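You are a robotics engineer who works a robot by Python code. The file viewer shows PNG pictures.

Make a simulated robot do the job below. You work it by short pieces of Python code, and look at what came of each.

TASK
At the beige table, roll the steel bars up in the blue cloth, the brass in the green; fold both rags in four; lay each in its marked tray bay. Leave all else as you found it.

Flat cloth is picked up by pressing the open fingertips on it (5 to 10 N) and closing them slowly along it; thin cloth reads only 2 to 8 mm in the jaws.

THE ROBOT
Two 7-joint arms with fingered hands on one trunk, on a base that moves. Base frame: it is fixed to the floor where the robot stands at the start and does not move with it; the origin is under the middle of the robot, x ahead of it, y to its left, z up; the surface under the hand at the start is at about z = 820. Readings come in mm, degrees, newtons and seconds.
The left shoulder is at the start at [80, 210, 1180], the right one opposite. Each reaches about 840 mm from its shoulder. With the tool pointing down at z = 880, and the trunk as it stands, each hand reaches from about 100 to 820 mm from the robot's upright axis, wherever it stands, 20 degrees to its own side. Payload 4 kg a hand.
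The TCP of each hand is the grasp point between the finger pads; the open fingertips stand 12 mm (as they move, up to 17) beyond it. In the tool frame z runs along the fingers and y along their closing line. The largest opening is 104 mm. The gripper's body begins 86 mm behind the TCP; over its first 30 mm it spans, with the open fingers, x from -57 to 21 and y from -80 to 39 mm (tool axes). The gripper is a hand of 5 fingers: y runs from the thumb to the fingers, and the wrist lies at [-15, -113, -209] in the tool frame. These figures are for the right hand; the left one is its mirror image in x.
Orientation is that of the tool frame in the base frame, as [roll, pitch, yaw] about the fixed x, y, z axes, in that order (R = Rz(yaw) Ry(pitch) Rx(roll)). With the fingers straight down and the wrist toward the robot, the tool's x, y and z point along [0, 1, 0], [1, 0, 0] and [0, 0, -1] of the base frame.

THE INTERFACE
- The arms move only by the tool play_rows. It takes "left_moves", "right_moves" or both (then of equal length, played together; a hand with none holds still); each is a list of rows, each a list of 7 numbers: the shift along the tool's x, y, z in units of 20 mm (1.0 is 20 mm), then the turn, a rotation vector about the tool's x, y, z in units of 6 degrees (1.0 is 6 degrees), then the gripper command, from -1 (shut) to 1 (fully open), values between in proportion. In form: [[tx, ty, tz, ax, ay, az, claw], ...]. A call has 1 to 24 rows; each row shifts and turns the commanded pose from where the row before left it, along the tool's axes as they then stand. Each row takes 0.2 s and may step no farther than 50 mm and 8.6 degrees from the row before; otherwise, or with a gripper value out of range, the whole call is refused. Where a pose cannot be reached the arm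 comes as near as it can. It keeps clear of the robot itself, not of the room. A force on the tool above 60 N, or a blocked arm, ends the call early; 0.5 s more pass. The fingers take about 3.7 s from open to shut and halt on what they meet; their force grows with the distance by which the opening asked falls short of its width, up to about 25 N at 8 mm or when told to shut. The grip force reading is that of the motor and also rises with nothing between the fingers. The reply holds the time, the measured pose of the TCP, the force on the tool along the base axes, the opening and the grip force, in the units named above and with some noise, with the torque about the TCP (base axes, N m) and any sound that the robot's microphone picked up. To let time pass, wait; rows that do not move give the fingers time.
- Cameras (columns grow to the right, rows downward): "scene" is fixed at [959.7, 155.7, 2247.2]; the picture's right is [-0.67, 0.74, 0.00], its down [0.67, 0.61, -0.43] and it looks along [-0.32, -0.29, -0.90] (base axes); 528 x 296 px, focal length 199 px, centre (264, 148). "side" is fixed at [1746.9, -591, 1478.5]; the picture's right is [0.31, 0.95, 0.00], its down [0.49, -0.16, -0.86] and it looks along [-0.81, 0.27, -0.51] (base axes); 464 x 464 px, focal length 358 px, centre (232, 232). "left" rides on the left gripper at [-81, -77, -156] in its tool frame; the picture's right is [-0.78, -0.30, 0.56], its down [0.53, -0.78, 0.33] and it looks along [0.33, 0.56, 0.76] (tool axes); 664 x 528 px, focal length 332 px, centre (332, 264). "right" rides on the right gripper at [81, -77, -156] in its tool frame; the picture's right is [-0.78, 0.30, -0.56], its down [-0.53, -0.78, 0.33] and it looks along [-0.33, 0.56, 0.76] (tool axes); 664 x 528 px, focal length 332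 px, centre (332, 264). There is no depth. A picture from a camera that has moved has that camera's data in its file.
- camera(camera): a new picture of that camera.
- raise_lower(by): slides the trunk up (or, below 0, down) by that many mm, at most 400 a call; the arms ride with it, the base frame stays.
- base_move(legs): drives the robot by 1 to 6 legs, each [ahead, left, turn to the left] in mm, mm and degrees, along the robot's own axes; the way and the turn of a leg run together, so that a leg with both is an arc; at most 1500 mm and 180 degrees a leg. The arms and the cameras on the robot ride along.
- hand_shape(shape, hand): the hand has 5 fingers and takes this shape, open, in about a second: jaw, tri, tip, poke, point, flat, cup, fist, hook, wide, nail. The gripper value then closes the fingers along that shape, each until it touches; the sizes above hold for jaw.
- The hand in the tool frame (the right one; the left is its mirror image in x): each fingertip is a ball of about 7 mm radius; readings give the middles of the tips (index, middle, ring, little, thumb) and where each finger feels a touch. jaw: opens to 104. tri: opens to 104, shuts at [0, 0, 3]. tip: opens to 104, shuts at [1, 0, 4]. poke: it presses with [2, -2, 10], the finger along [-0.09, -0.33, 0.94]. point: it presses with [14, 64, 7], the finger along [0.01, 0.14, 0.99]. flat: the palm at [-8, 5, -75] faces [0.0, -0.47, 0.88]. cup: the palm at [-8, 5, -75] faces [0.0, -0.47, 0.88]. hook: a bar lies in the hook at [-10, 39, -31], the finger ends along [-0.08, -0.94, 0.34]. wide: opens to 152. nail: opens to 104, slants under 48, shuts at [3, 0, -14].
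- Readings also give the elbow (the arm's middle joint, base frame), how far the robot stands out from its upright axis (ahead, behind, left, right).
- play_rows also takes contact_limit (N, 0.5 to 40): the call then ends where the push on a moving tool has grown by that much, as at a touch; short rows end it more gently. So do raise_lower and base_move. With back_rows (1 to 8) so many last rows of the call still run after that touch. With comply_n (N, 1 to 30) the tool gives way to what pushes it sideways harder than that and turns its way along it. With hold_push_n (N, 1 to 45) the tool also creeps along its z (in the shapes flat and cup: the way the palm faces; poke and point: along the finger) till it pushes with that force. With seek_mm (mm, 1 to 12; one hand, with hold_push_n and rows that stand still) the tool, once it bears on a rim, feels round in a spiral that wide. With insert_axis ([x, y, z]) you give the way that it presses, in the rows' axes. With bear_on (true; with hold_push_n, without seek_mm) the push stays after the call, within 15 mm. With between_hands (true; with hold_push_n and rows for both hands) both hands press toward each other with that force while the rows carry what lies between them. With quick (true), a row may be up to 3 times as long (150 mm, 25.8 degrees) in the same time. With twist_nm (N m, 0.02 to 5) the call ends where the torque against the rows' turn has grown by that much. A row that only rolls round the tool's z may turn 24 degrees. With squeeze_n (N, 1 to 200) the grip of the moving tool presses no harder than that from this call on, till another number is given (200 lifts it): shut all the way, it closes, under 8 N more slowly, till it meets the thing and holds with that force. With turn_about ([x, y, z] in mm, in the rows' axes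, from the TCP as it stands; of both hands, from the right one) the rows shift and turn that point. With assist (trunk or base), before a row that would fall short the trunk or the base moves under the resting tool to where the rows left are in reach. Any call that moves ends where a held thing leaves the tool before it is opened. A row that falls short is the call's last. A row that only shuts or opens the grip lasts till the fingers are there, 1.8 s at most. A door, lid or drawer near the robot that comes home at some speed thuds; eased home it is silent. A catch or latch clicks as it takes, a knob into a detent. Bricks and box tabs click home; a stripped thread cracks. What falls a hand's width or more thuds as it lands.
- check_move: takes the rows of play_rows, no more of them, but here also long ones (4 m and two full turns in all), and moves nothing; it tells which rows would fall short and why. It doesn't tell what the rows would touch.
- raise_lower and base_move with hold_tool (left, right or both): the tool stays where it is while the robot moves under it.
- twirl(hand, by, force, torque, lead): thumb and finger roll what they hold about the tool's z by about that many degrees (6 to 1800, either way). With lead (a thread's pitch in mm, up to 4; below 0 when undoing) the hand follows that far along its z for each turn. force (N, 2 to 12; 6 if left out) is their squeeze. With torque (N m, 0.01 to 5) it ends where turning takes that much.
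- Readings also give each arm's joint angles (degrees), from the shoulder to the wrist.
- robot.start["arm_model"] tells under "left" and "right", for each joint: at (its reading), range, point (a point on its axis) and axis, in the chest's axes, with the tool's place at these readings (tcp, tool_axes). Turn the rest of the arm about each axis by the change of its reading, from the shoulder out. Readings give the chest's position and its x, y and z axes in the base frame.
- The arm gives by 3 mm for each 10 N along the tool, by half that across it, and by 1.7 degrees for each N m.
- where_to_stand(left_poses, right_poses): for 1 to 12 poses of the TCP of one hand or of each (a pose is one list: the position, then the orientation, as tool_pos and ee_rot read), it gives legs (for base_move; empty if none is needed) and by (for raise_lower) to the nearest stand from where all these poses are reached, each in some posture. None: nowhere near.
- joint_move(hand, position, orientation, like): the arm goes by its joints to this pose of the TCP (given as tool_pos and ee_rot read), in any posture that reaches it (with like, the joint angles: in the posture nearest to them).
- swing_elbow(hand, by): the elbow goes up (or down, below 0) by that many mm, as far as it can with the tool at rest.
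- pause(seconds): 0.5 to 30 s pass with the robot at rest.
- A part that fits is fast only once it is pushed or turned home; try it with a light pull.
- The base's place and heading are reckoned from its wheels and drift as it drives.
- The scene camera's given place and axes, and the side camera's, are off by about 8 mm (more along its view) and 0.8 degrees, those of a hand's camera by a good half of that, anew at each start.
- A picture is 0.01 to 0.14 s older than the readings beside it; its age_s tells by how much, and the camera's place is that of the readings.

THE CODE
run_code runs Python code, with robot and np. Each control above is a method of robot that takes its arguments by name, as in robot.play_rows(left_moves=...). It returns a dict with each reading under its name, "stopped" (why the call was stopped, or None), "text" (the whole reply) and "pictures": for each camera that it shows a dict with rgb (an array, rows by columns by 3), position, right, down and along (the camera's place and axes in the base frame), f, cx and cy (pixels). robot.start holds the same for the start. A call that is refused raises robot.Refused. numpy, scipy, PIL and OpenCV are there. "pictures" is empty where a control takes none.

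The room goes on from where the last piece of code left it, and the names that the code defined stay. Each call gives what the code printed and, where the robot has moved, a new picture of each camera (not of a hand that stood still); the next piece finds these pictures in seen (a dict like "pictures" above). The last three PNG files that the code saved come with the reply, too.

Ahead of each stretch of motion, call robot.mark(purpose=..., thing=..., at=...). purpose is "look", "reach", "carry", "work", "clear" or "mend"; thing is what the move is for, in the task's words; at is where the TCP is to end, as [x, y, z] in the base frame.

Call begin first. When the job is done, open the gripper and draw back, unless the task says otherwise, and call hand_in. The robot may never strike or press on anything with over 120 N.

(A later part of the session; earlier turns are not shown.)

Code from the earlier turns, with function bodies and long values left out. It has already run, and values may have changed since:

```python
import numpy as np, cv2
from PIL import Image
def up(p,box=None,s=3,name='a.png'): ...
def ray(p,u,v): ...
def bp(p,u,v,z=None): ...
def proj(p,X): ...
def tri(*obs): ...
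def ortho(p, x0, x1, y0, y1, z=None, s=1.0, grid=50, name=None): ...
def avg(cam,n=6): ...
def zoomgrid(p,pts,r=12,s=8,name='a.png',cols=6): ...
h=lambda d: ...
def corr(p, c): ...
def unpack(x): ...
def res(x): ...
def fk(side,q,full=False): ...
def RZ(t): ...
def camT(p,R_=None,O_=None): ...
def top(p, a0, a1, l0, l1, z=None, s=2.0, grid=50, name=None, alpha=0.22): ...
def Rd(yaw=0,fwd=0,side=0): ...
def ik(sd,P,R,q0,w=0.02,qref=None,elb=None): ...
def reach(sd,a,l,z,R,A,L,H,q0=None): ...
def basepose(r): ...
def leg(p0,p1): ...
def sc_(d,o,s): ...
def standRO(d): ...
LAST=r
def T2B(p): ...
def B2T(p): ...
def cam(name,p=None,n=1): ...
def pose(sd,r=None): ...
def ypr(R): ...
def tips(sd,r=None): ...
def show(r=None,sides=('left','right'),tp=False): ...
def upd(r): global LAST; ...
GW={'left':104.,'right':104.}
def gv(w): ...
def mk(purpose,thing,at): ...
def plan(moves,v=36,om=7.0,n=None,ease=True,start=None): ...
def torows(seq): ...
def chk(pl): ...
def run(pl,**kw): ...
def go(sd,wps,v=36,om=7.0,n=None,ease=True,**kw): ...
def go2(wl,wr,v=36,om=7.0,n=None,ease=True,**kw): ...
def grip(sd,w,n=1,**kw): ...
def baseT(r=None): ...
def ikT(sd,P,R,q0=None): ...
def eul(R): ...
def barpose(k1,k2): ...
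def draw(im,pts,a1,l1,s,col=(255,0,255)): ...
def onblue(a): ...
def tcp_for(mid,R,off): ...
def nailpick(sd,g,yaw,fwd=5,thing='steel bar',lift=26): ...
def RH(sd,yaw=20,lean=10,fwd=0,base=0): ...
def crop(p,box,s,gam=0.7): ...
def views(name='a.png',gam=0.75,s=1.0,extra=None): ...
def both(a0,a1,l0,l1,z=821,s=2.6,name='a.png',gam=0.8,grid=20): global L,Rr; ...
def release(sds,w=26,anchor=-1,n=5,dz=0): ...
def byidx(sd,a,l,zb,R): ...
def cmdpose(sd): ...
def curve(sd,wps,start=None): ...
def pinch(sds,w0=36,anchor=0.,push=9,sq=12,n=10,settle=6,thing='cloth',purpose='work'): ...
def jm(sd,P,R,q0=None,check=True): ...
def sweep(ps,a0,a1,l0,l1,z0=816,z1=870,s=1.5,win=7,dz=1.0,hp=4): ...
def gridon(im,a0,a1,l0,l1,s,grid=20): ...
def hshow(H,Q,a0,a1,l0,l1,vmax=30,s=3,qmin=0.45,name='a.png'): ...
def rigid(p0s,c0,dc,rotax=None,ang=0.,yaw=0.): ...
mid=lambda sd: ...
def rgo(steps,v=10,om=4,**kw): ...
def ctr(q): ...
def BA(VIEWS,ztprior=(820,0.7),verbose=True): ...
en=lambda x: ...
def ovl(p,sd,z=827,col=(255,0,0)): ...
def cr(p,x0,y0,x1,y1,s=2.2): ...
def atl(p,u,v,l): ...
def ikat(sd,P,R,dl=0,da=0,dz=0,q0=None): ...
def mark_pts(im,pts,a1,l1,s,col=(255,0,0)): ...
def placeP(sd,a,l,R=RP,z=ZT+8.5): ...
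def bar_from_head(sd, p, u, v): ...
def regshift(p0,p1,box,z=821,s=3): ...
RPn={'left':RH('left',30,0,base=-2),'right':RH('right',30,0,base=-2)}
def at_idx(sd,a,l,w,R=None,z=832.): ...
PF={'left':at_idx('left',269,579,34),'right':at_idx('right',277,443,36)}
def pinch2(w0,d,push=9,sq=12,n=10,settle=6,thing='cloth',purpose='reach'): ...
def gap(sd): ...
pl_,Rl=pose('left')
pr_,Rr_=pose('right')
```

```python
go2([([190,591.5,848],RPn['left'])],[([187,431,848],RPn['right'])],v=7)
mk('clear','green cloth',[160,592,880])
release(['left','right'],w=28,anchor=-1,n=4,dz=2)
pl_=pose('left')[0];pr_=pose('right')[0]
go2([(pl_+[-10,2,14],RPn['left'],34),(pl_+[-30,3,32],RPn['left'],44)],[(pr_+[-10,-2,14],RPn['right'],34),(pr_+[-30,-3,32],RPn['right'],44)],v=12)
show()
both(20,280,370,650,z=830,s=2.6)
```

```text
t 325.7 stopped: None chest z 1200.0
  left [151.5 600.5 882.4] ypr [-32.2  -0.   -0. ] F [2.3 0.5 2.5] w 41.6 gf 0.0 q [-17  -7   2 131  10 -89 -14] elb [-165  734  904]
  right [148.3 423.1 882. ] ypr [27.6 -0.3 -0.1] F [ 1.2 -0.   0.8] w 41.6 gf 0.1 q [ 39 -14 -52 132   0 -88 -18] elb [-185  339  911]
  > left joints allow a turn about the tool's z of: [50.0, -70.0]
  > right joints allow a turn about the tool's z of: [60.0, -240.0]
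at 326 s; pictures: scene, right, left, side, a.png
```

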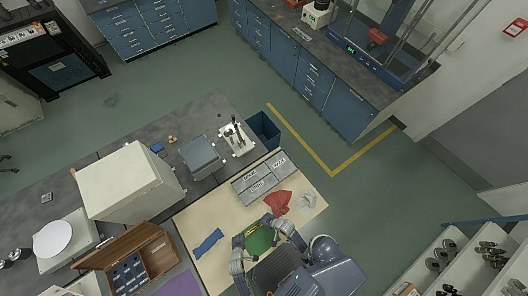

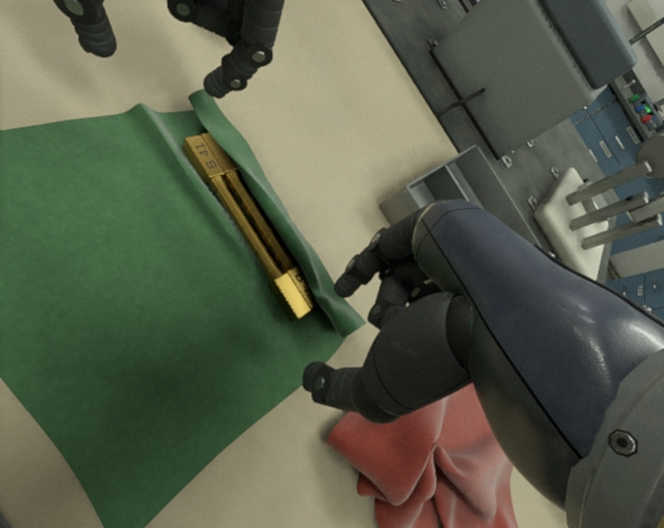

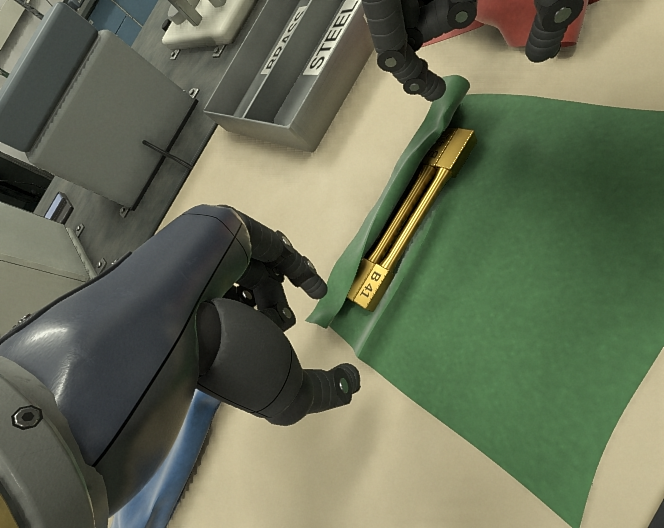

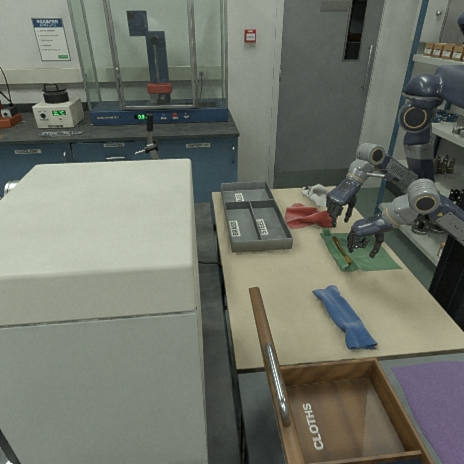

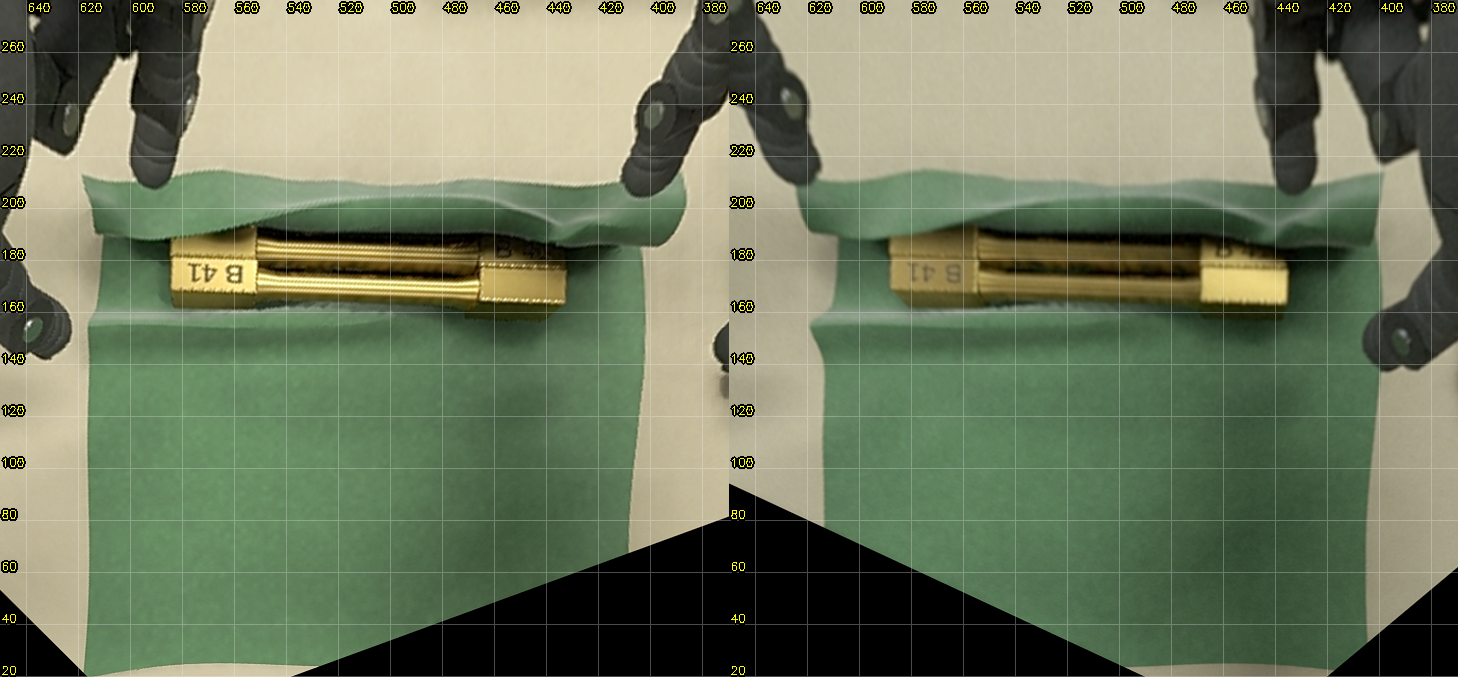

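```python
mk('reach','green cloth',[55,590,832])
upd(robot.raise_lower(by=90,hold_tool='both'));show()
both(0,260,370,650,z=830,s=2.6)
S=cam('side',n=3);Image.fromarray(cv2.resize(S['rgb'][215:285,305:415],None,fx=10,fy=10,interpolation=cv2.INTER_CUBIC)).save('b.png')
```

```text
t 327.3 stopped: None chest z 1253.0
  left [151.4 600.6 881.7] ypr [-32.2  -0.1   0. ] F [-1.  -0.8  2.9] w 41.6 gf 0.1 q [-17 -14   2 125  11 -75 -16] elb [-201  745  967]
  right [148.3 423.8 882.1] ypr [27.7 -0.3  0. ] F [ 0.  -1.  -0.4] w 41.6 gf 0.1 q [ 38 -24 -44 126   0 -75 -29] elb [-226  372  985]
  > right hand out of reach, approached as far as the arm can: row 1
at 327 s; pictures: scene, side, a.png, b.png
```

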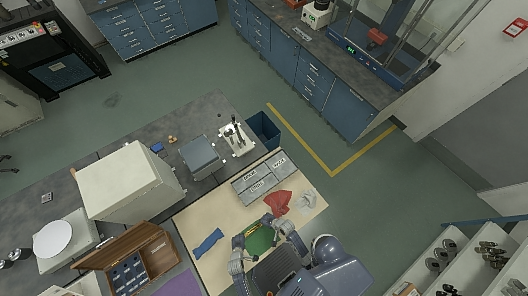

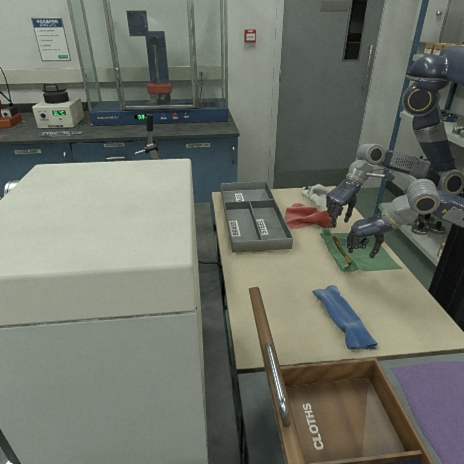

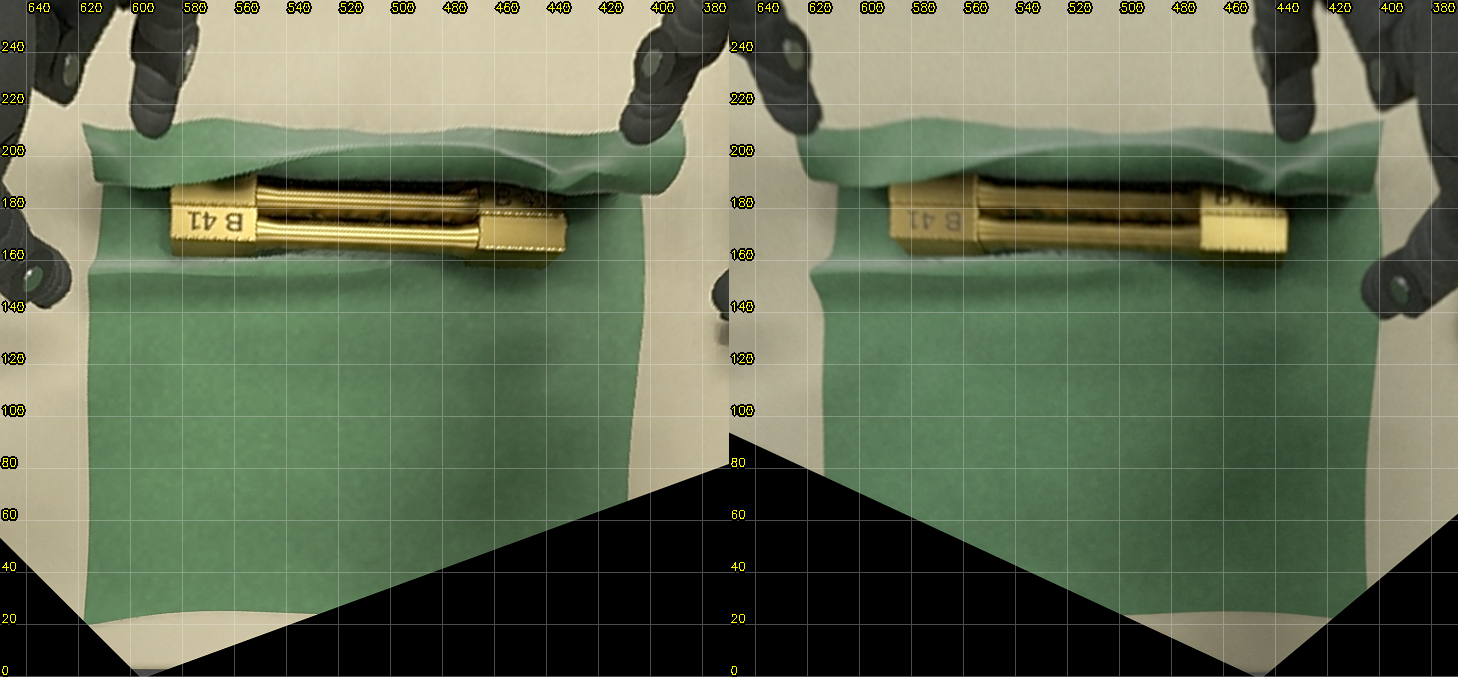

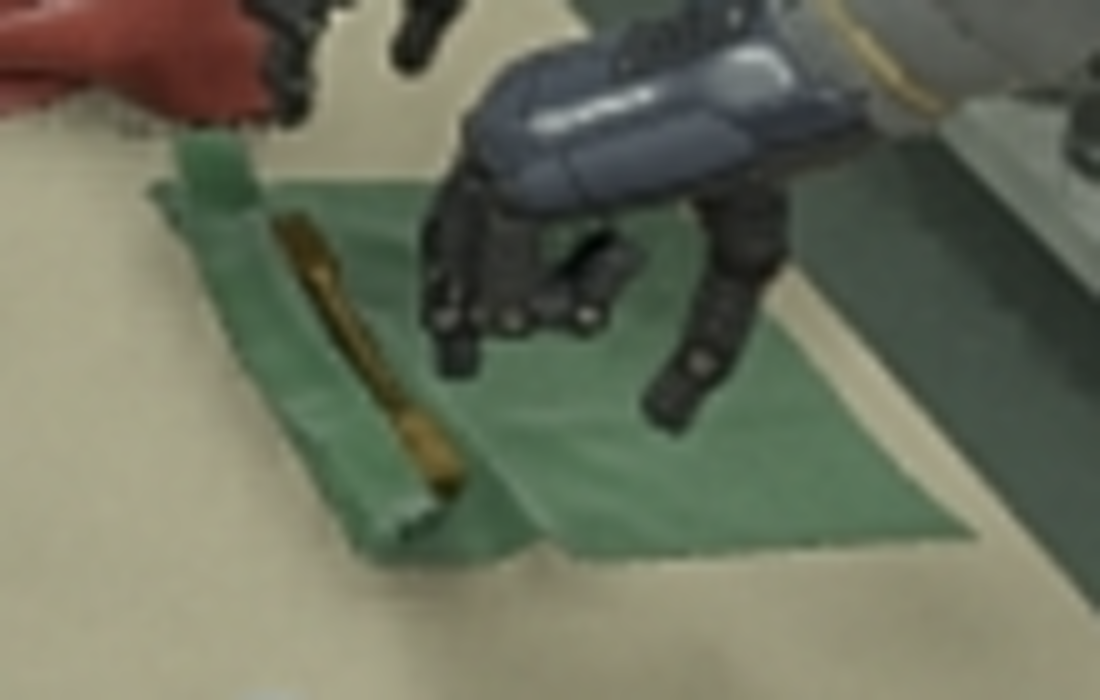

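```python
L=cam('left',n=8);Rr=cam('right',n=8)
H,Q=sweep([L,Rr],140,240,380,640,z0=816,z1=865,win=5,hp=2)
i1=hshow(H,Q,140,240,380,640,vmax=35,s=5,qmin=0.35,name=None)
c1=cv2.resize(L['rgb'][60:370,290:500],None,fx=3,fy=3,interpolation=cv2.INTER_CUBIC);c2=cv2.resize(Rr['rgb'][60:370,160:383],None,fx=3,fy=3,interpolation=cv2.INTER_CUBIC)
Image.fromarray(i1).save('a.png');Image.fromarray((255*(np.hstack([c1,c2])/255.)**0.7).astype(np.uint8)).save('b.png')
```

```text
at 327 s; pictures: a.png, b.png
```

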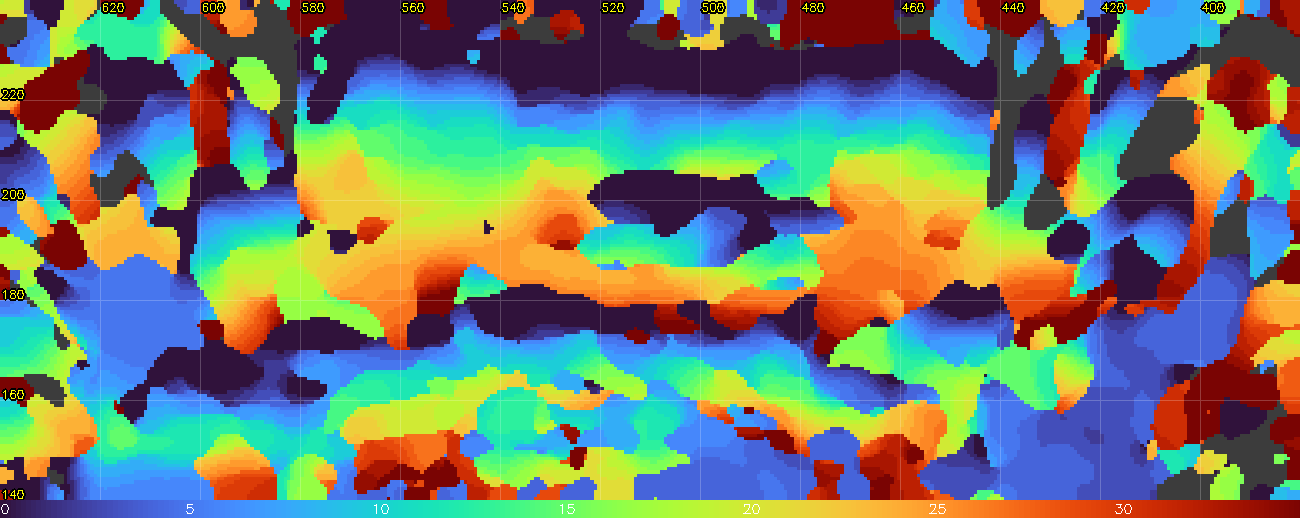

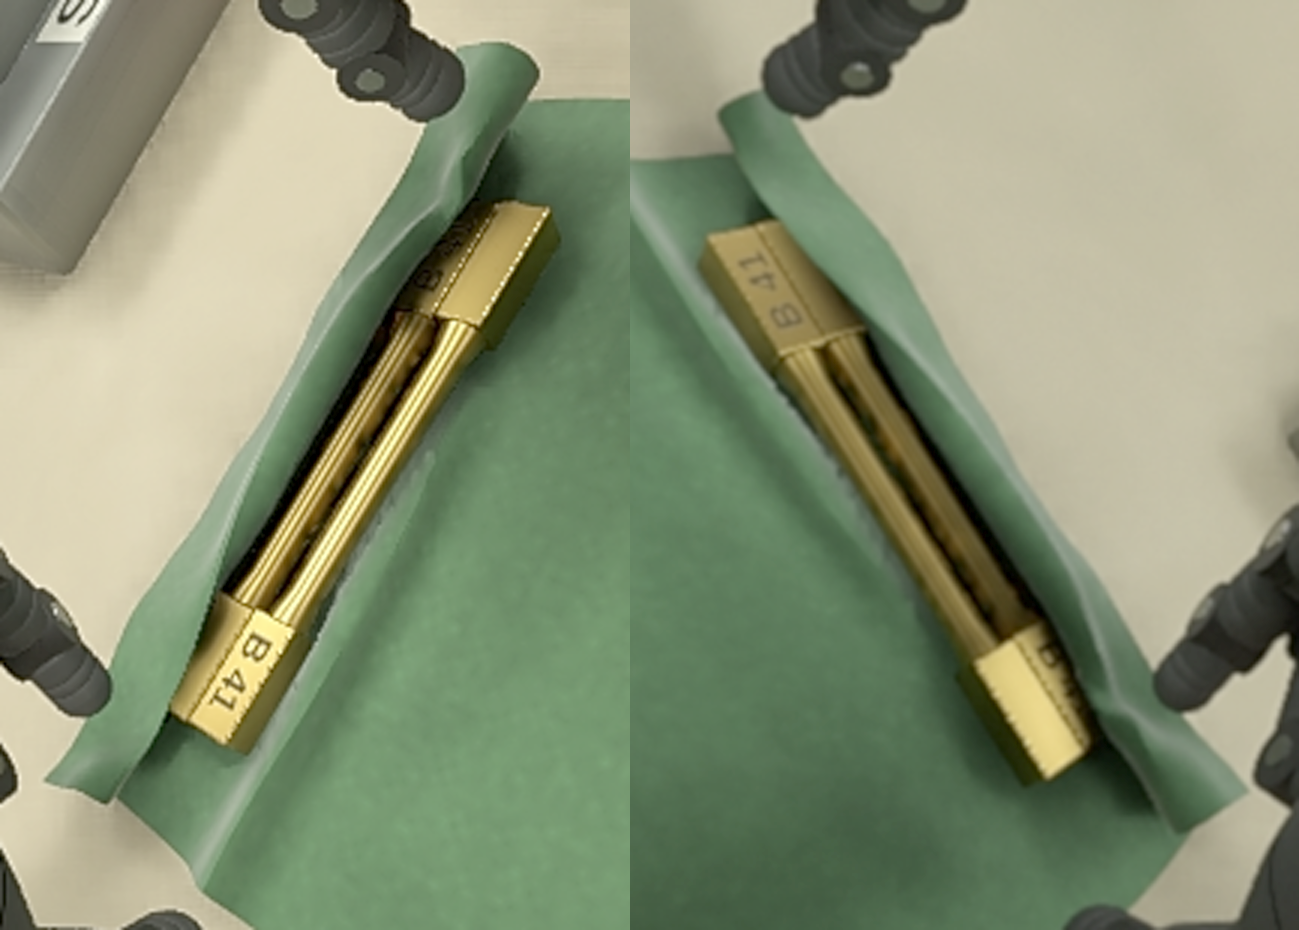

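```python
print(tri((L,305,320),(Rr,190.7,94.3)),tri((L,443.3,75.7),(Rr,365,325.7)))
SS={'left':at_idx('left',229,569,44,z=849),'right':at_idx('right',227,453,44,z=849)};print(SS)
ql=np.array(LAST['left_joint angles'])
q1=jm('right',SS['right']+[0,0,36],RPn['right'],ql)
print(ikat('right',(55,440,832),RPn['right'],q0=q1))
```

```text
(array([189.43889417, 612.44167154, 847.52418267]), [array([8.2, 3.5]), array([ 7. , -5.9])]) (array([198.05690963, 403.26856654, 847.05588015]), [array([0.8, 0.5]), array([ 0.8, -0.5])])
{'left': array([204.40660521, 584.36765866, 849.        ]), 'right': array([201.39451981, 439.38532468, 849.        ])}
q [-18.  -3.   0. 116.   6. -77.  -9.] err 0.0 elbow [-145.  290.  955.] path [[146, 424, 883], [144, 416, 871], [149, 409, 865], [160, 407, 864], [173, 411, 868], [188, 422, 875], [201, 439, 885]]
([-19, -38, -12, 126, -8, -51, 2], np.float64(0.0), [-301, 229, 1031])
at 327 s; pictures: none, as the robot has not moved
```

```python
mk('reach','green cloth',SS['right'])
jm('right',SS['right']+[0,0,46],RPn['right'],ql,check=False)
go2([(SS['left']+[-8,2,26],RPn['left'],44),(SS['left'],RPn['left'],44)],[(SS['right']+[0,0,22],RPn['right'],44),(SS['right'],RPn['right'],44)],v=18)
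show(tp=True)
mk('work','green cloth',SS['left']+[-62,0,0])
go2([(SS['left']+[-62,0,0],RPn['left'],44)],[(SS['right']+[-62,0,0],RPn['right'],44)],v=8)
show(tp=True)
both(0,260,370,650,z=834,s=2.6)
```

```text
q [-18.  -2.   0. 118.   6. -80.  -9.] err 0.0 elbow [-139.  292.  954.] path [[146, 424, 883], [144, 415, 873], [150, 408, 868], [160, 406, 869], [174, 410, 874], [188, 421, 883], [201, 439, 895]]
t 331.4 stopped: None chest z 1253.0
  left [204.7 584.  849.1] ypr [-31.8   0.1  -0.2] F [1.1 0.  2.8] w 41.6 gf 0.1 q [-17  -5   1 111  11 -70 -17] elb [-158  732  956]
    tips [[-0.2, 29.4, 4.1], [9.2, -3.9, -47.5], [24.5, -6.9, -55.4], [36.6, -7.2, -61.9], [-0.3, -29.8, 3.2]] low 18.1
  right [201.5 438.8 848.9] ypr [28.  -0.1  0.1] F [ 0.6 -0.6  1.2] w 41.6 gf 0.1 q [-17  -6  -1 112   6 -70 -10] elb [-162  283  957]
    tips [[-0.3, 29.8, 4.3], [-9.2, -4.0, -47.2], [-25.4, -6.8, -55.9], [-36.9, -8.0, -61.8], [0.4, -28.4, 3.5]] low 17.5
  > left joints allow a turn about the tool's z of: [210.0, -100.0]
  > right joints allow a turn about the tool's z of: [90.0, -220.0]
t 334.0 stopped: None chest z 1253.0
  left [142.  584.6 848.7] ypr [-31.7   0.1  -0.2] F [ 1.7 -0.3  2.3] w 41.6 gf 0.1 q [-18 -18  -2 121   8 -66 -13] elb [-219  756  974]
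    tips [[-0.2, 29.4, 4.1], [9.2, -3.9, -47.5], [24.5, -6.9, -55.4], [36.6, -7.2, -61.9], [-0.3, -29.8, 3.2]] low 17.7
  right [139.4 440.1 848.8] ypr [28.  -0.   0.1] F [ 2.5 -0.2 -0.1] w 41.6 gf 0.0 q [-19 -19  -5 121   2 -65  -5] elb [-220  260  976]
    tips [[-0.3, 29.8, 4.3], [-9.2, -4.0, -47.2], [-25.4, -6.8, -55.9], [-36.9, -8.0, -61.8], [0.4, -28.4, 3.5]] low 17.5
  > left joints allow a turn about the tool's z of: [80.0, -80.0]
  > right joints allow a turn about the tool's z of: [80.0, -90.0]
at 334 s; pictures: scene, right, left, side, a.png
```

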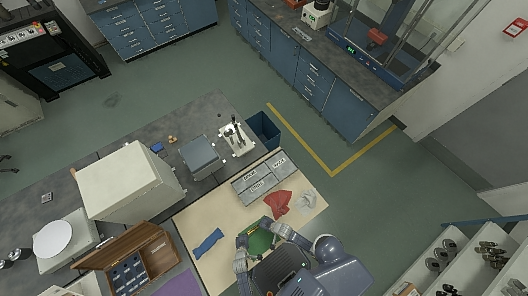

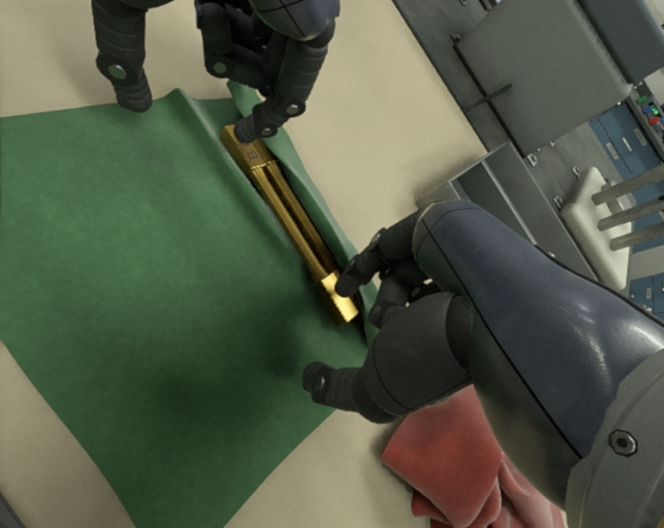

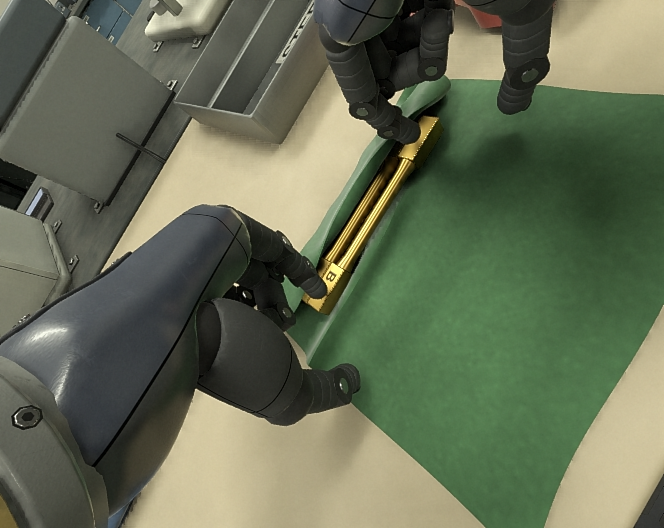

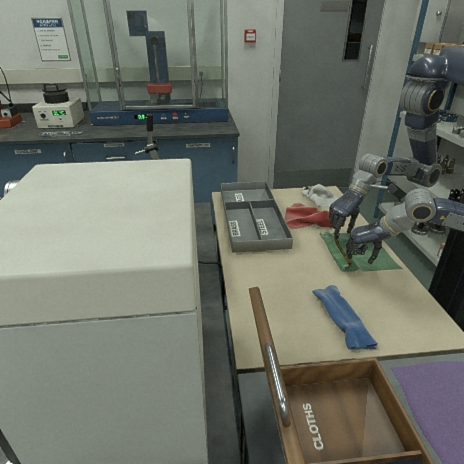

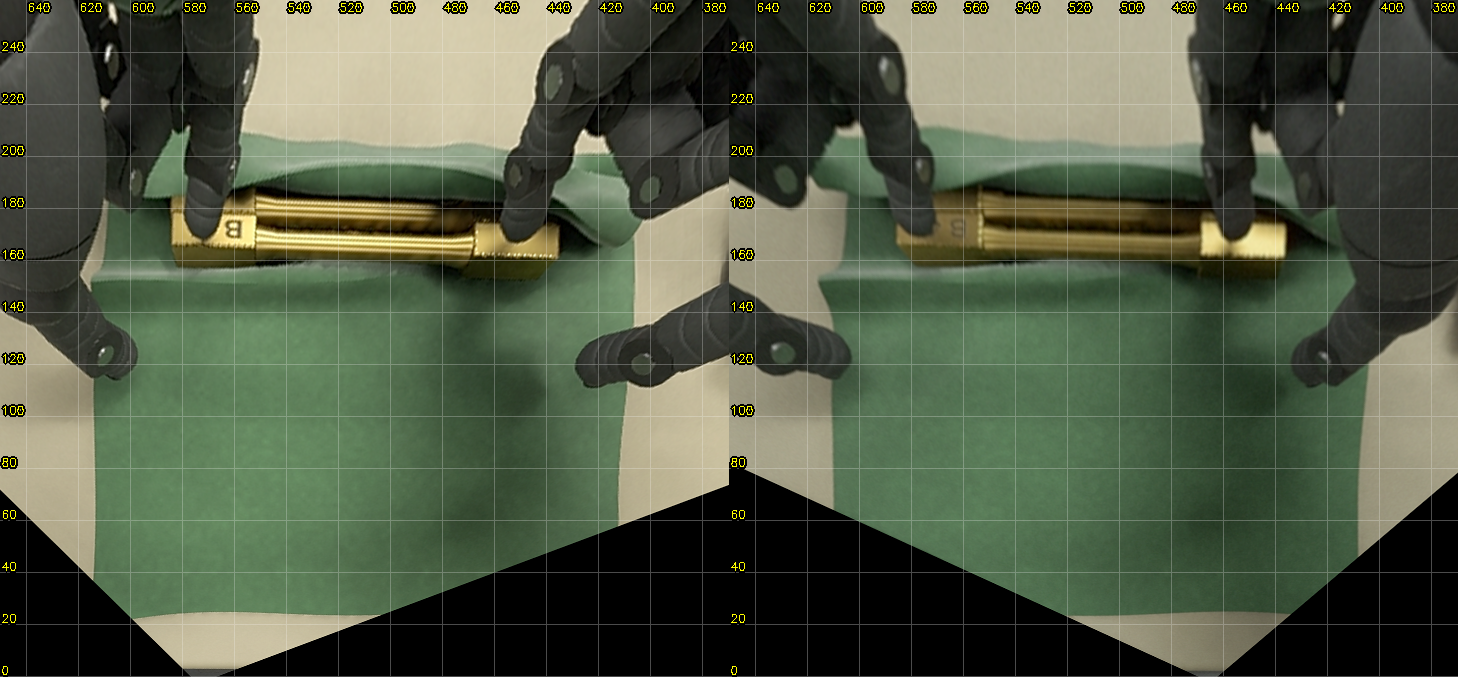

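```python
S2={'left':at_idx('left',201,569,44,z=850),'right':at_idx('right',198,453,44,z=850)}
mk('mend','green cloth',S2['left']+[-36,0,0])
go2([(pose('left')[0]+[6,0,14],),(S2['left']+[-2,0,15],),(S2['left'],)],[(pose('right')[0]+[6,0,14],),(S2['right']+[-2,0,15],),(S2['right'],)],v=14)
rows={}
for sd in S2:
    R=pose(sd)[1];t=R.T@np.array([-4.5,0,0])/20
    rows[sd+'_moves']=[[0,0,0,0,0,0,gv(44)]]*4+[[float(t[0]),float(t[1]),float(t[2]),0,0,0,gv(44)]]*7
upd(robot.play_rows(**rows,hold_push_n=4.5));show(tp=True)
both(60,260,370,650,z=834,s=2.6)
```

```text
t 338.4 stopped: None chest z 1253.0
  left [145.1 584.5 845.6] ypr [-32.    0.1   0. ] F [ 0.1 -0.1  3.4] w 43.5 gf 0.1 q [-18 -18  -2 120   8 -66 -14] elb [-217  754  973]
    tips [[0.0, 28.2, 3.5], [9.2, -3.9, -47.5], [24.5, -6.9, -55.4], [36.6, -7.2, -61.9], [-0.3, -29.8, 3.2]] low 15.1
  right [141.4 439.9 845.1] ypr [28.   0.4 -0.3] F [ 4.1 -0.5  4. ] w 44.2 gf 0.0 q [-19 -19  -5 120   1 -64  -5] elb [-221  260  976]
    tips [[-0.3, 29.8, 4.3], [-9.2, -4.0, -47.2], [-25.4, -6.8, -55.9], [-36.9, -8.0, -61.8], [-0.5, -30.5, 2.8]] low 14.0
  > left joints allow a turn about the tool's z of: [80.0, -90.0]
  > right joints allow a turn about the tool's z of: [80.0, -90.0]
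at 338 s; pictures: scene, right, left, side, a.png
```

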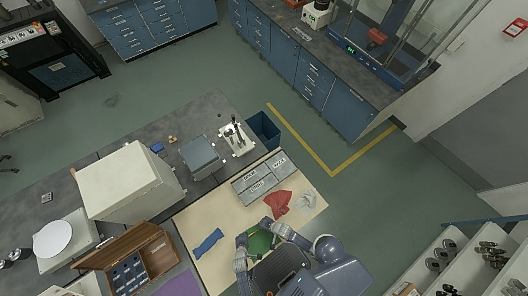

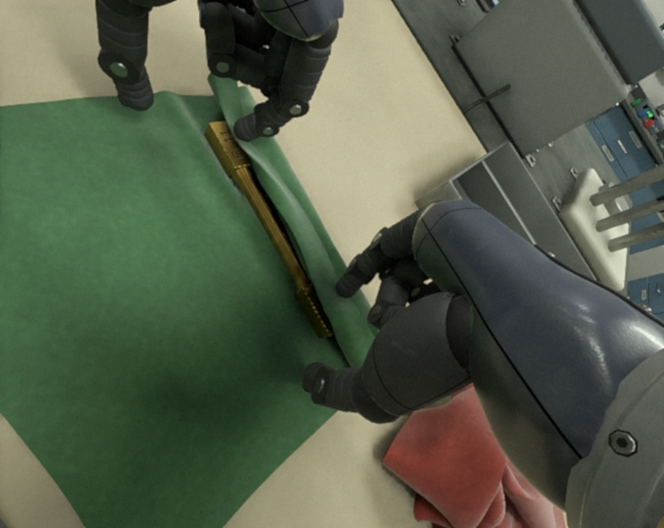

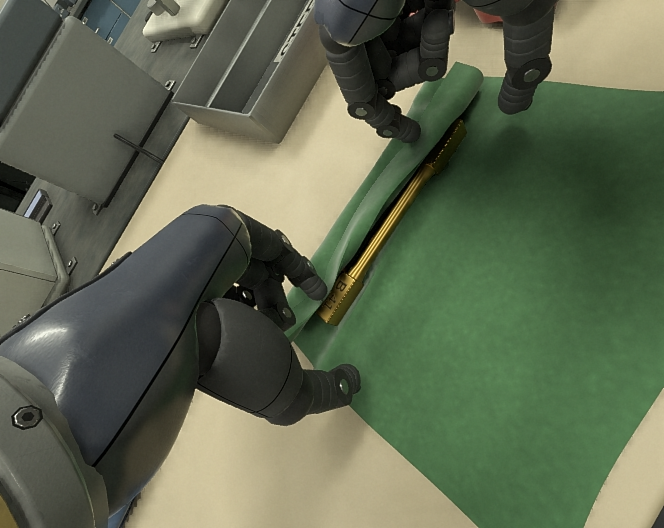

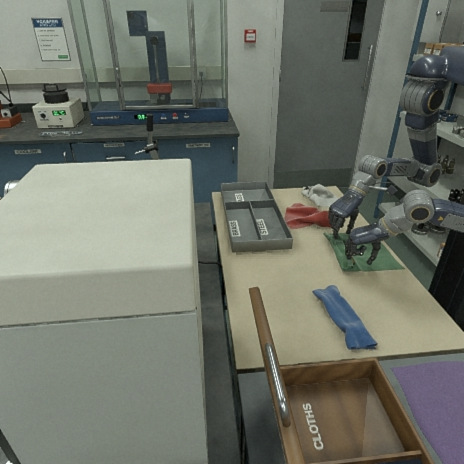

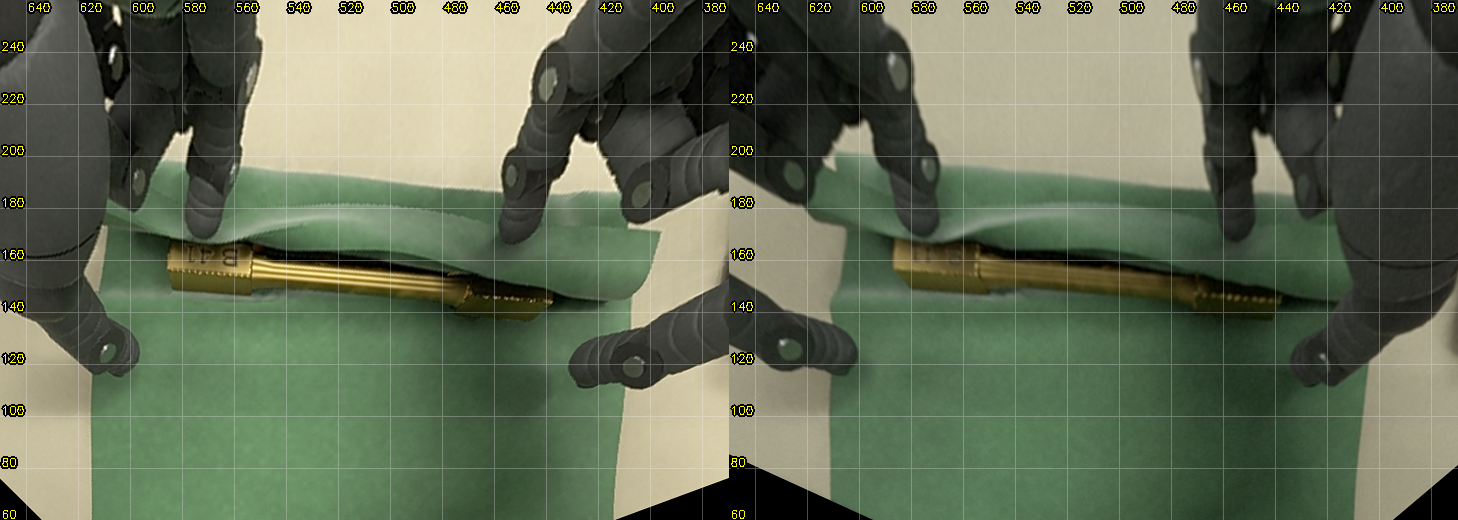

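```python
mk('reach','green cloth',[50,590,832])
pl_=pose('left')[0];pr_=pose('right')[0]
go2([(pl_+[-3,0,12],RPn['left'],46),([105,592,885],RPn['left'],50)],[(pr_+[-3,0,12],RPn['right'],46),([102,432,885],RPn['right'],50)],v=16)
show()
both(-20,240,370,650,z=828,s=2.6)
S=cam('side',n=3);Image.fromarray(cv2.resize(S['rgb'][215:285,305:415],None,fx=10,fy=10,interpolation=cv2.INTER_CUBIC)).save('b.png')
```

```text
t 340.2 stopped: None chest z 1253.0
  left [104.9 591.9 884.4] ypr [-32.   -0.1   0. ] F [-0.5 -0.6  1.8] w 47.4 gf 0.1 q [-19 -24  -3 131   6 -70 -11] elb [-247  765  988]
  right [101.5 432.  883.5] ypr [28.  -0.2  0. ] F [2.4 2.5 1. ] w 47.7 gf 0.1 q [-19 -26  -7 132  -1 -69  -3] elb [-248  248  991]
  > left joints allow a turn about the tool's z of: [70.0, -70.0]
  > right joints allow a turn about the tool's z of: [70.0, -70.0]
at 340 s; pictures: scene, right, left, side, a.png, b.png
```

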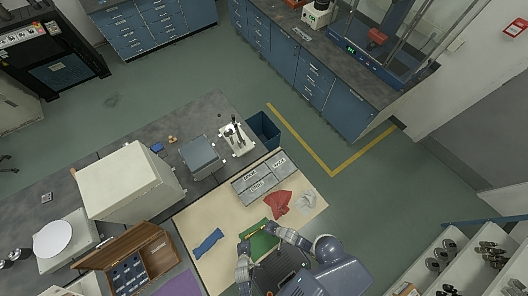

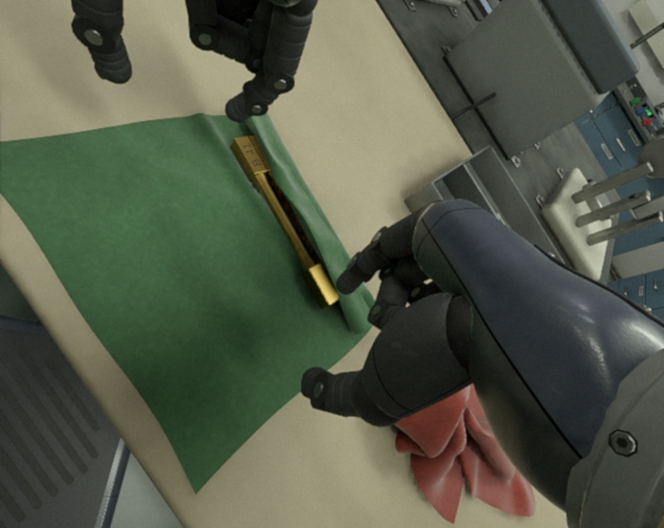

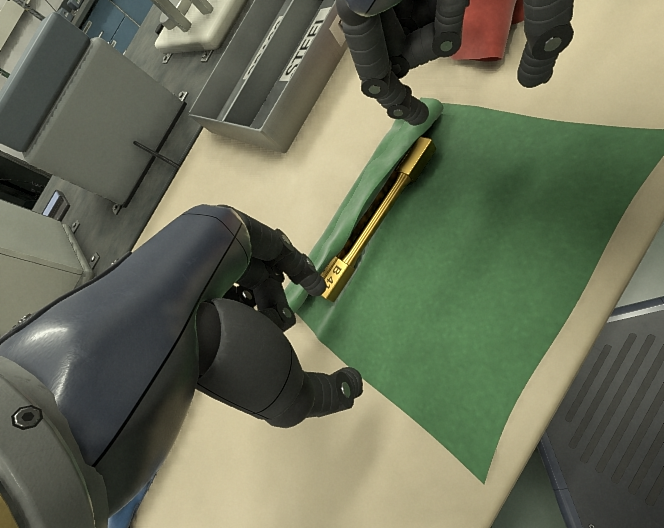

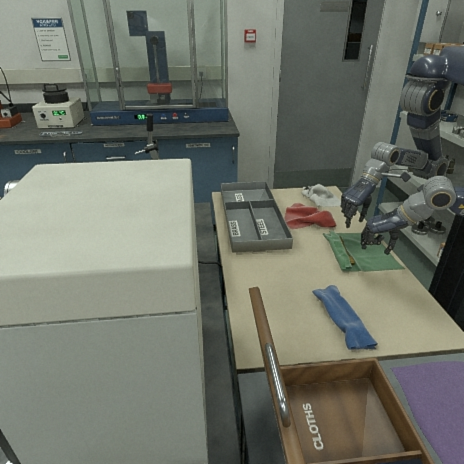

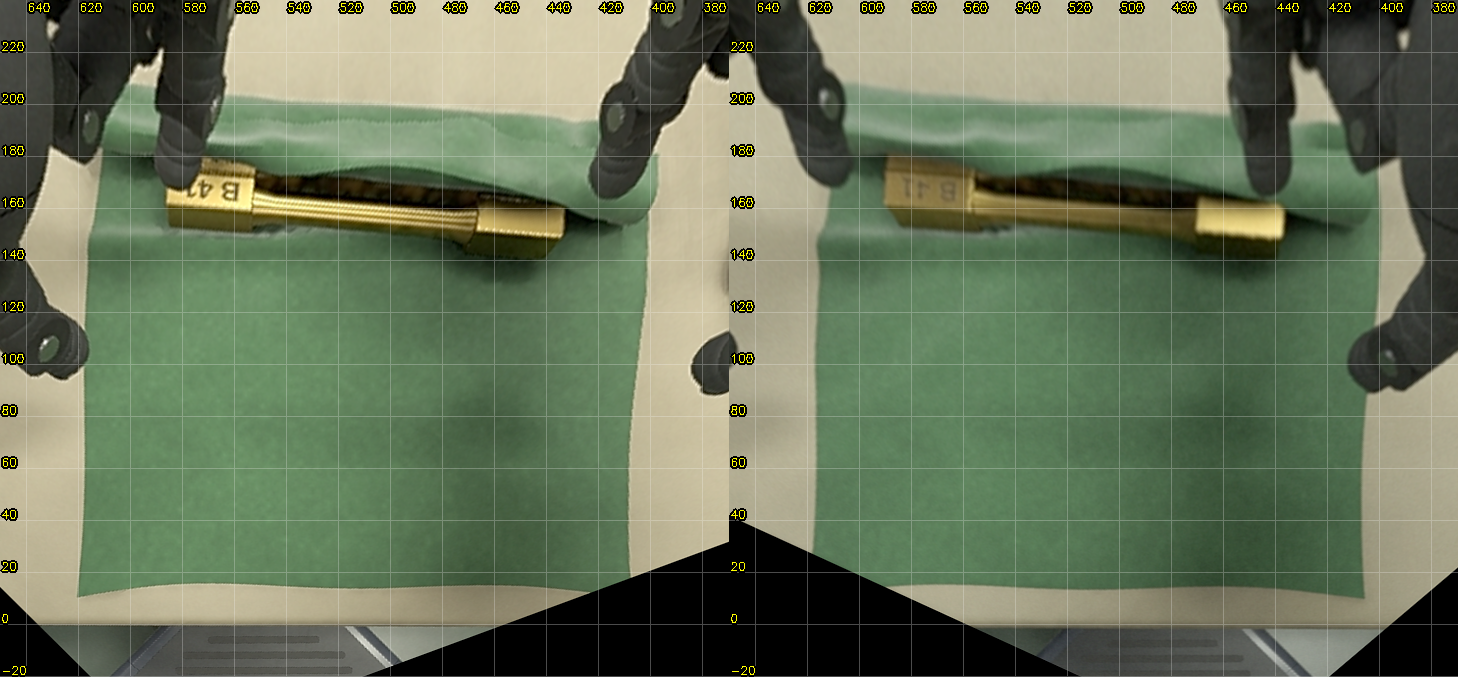

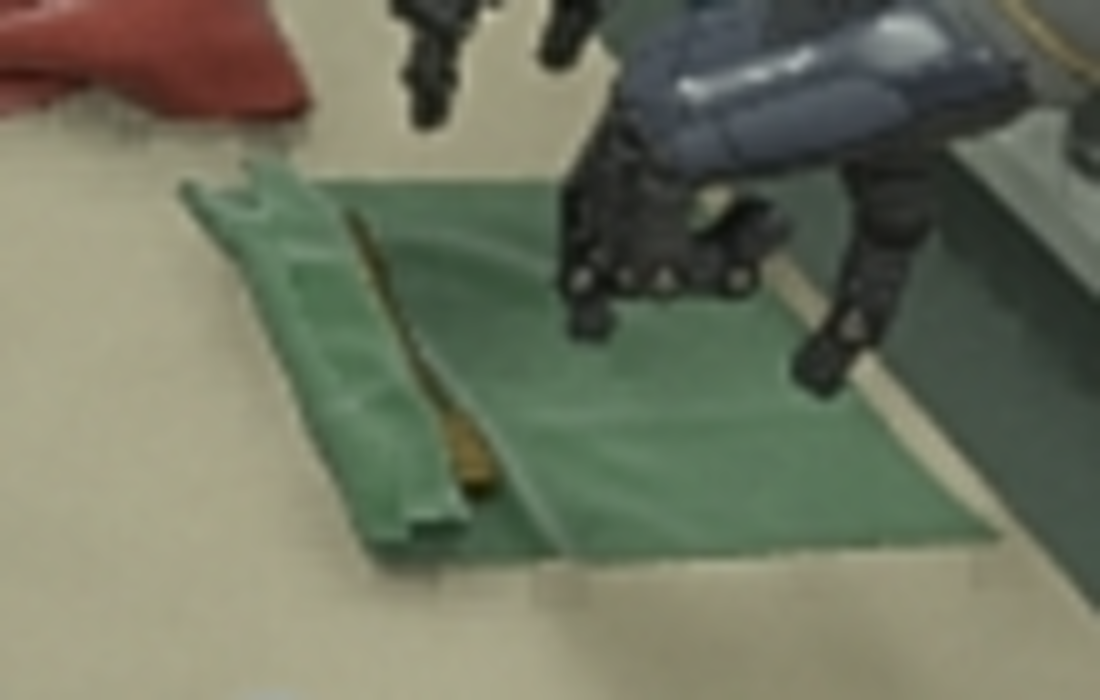

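```python
def at_thb(sd,a,l,w,R=None,z=832.):
    R=RPn[sd] if R is None else R
    P=np.array([a,l,0.])+R[:,1]*(w/2+7.5);P[2]=z;return P
im=np.hstack([top(L,-5,60,560,640,z=821,s=6,grid=10),top(Rr,-5,60,390,470,z=821,s=6,grid=10)]);Image.fromarray(im).save('b.png')
PN={'left':at_thb('left',20,606,48),'right':at_thb('right',20,421,48)};print(PN)
go2([(PN['left']+[6,0,22],RPn['left'],48),(PN['left'],RPn['left'],48)],[(PN['right']+[6,0,22],RPn['right'],48),(PN['right'],RPn['right'],48)],v=18)
show(tp=True)
for sd in PN: print(sd,tips(sd)[[0,4]].round(1))
both(-20,240,370,650,z=823,s=2.6)
```

```text
{'left': array([ 46.71351503, 589.30754318, 832.        ]), 'right': array([ 47.81284918, 435.78835423, 832.        ])}
t 342.7 stopped: None chest z 1253.0
  left [ 45.1 589.4 832.3] ypr [-32.   -0.1   0. ] F [-0.3 -1.1  2.4] w 47.7 gf 0.0 q [-20 -42  -8 127  -1 -50  -7] elb [-313  795 1042]
    tips [[0.3, 30.2, 3.4], [9.2, -3.9, -47.5], [24.5, -6.9, -55.4], [36.6, -7.2, -61.9], [0.1, -31.7, 3.2]] low 1.8
  right [ 48.1 435.2 832. ] ypr [27.9 -0.3  0. ] F [-0.2  0.4  4.3] w 48.3 gf 0.2 q [-21 -40 -12 127  -9 -50   3] elb [-305  220 1038]
    tips [[0.4, 31.4, 3.1], [-9.2, -4.0, -47.2], [-25.4, -6.8, -55.9], [-36.9, -8.0, -61.8], [-0.3, -32.3, 4.0]] low 1.2
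  > left joints allow a turn about the tool's z of: [100.0, -40.0]
  > right joints allow a turn about the tool's z of: [50.0, -100.0]
left [[ 70.9 573.7 828.8]
 [ 18.3 606.3 829.2]]
right [[ 75.7 450.3 828.7]
 [ 19.7 419.8 828.2]]
at 343 s; pictures: scene, right, left, side, b.png, a.png
```

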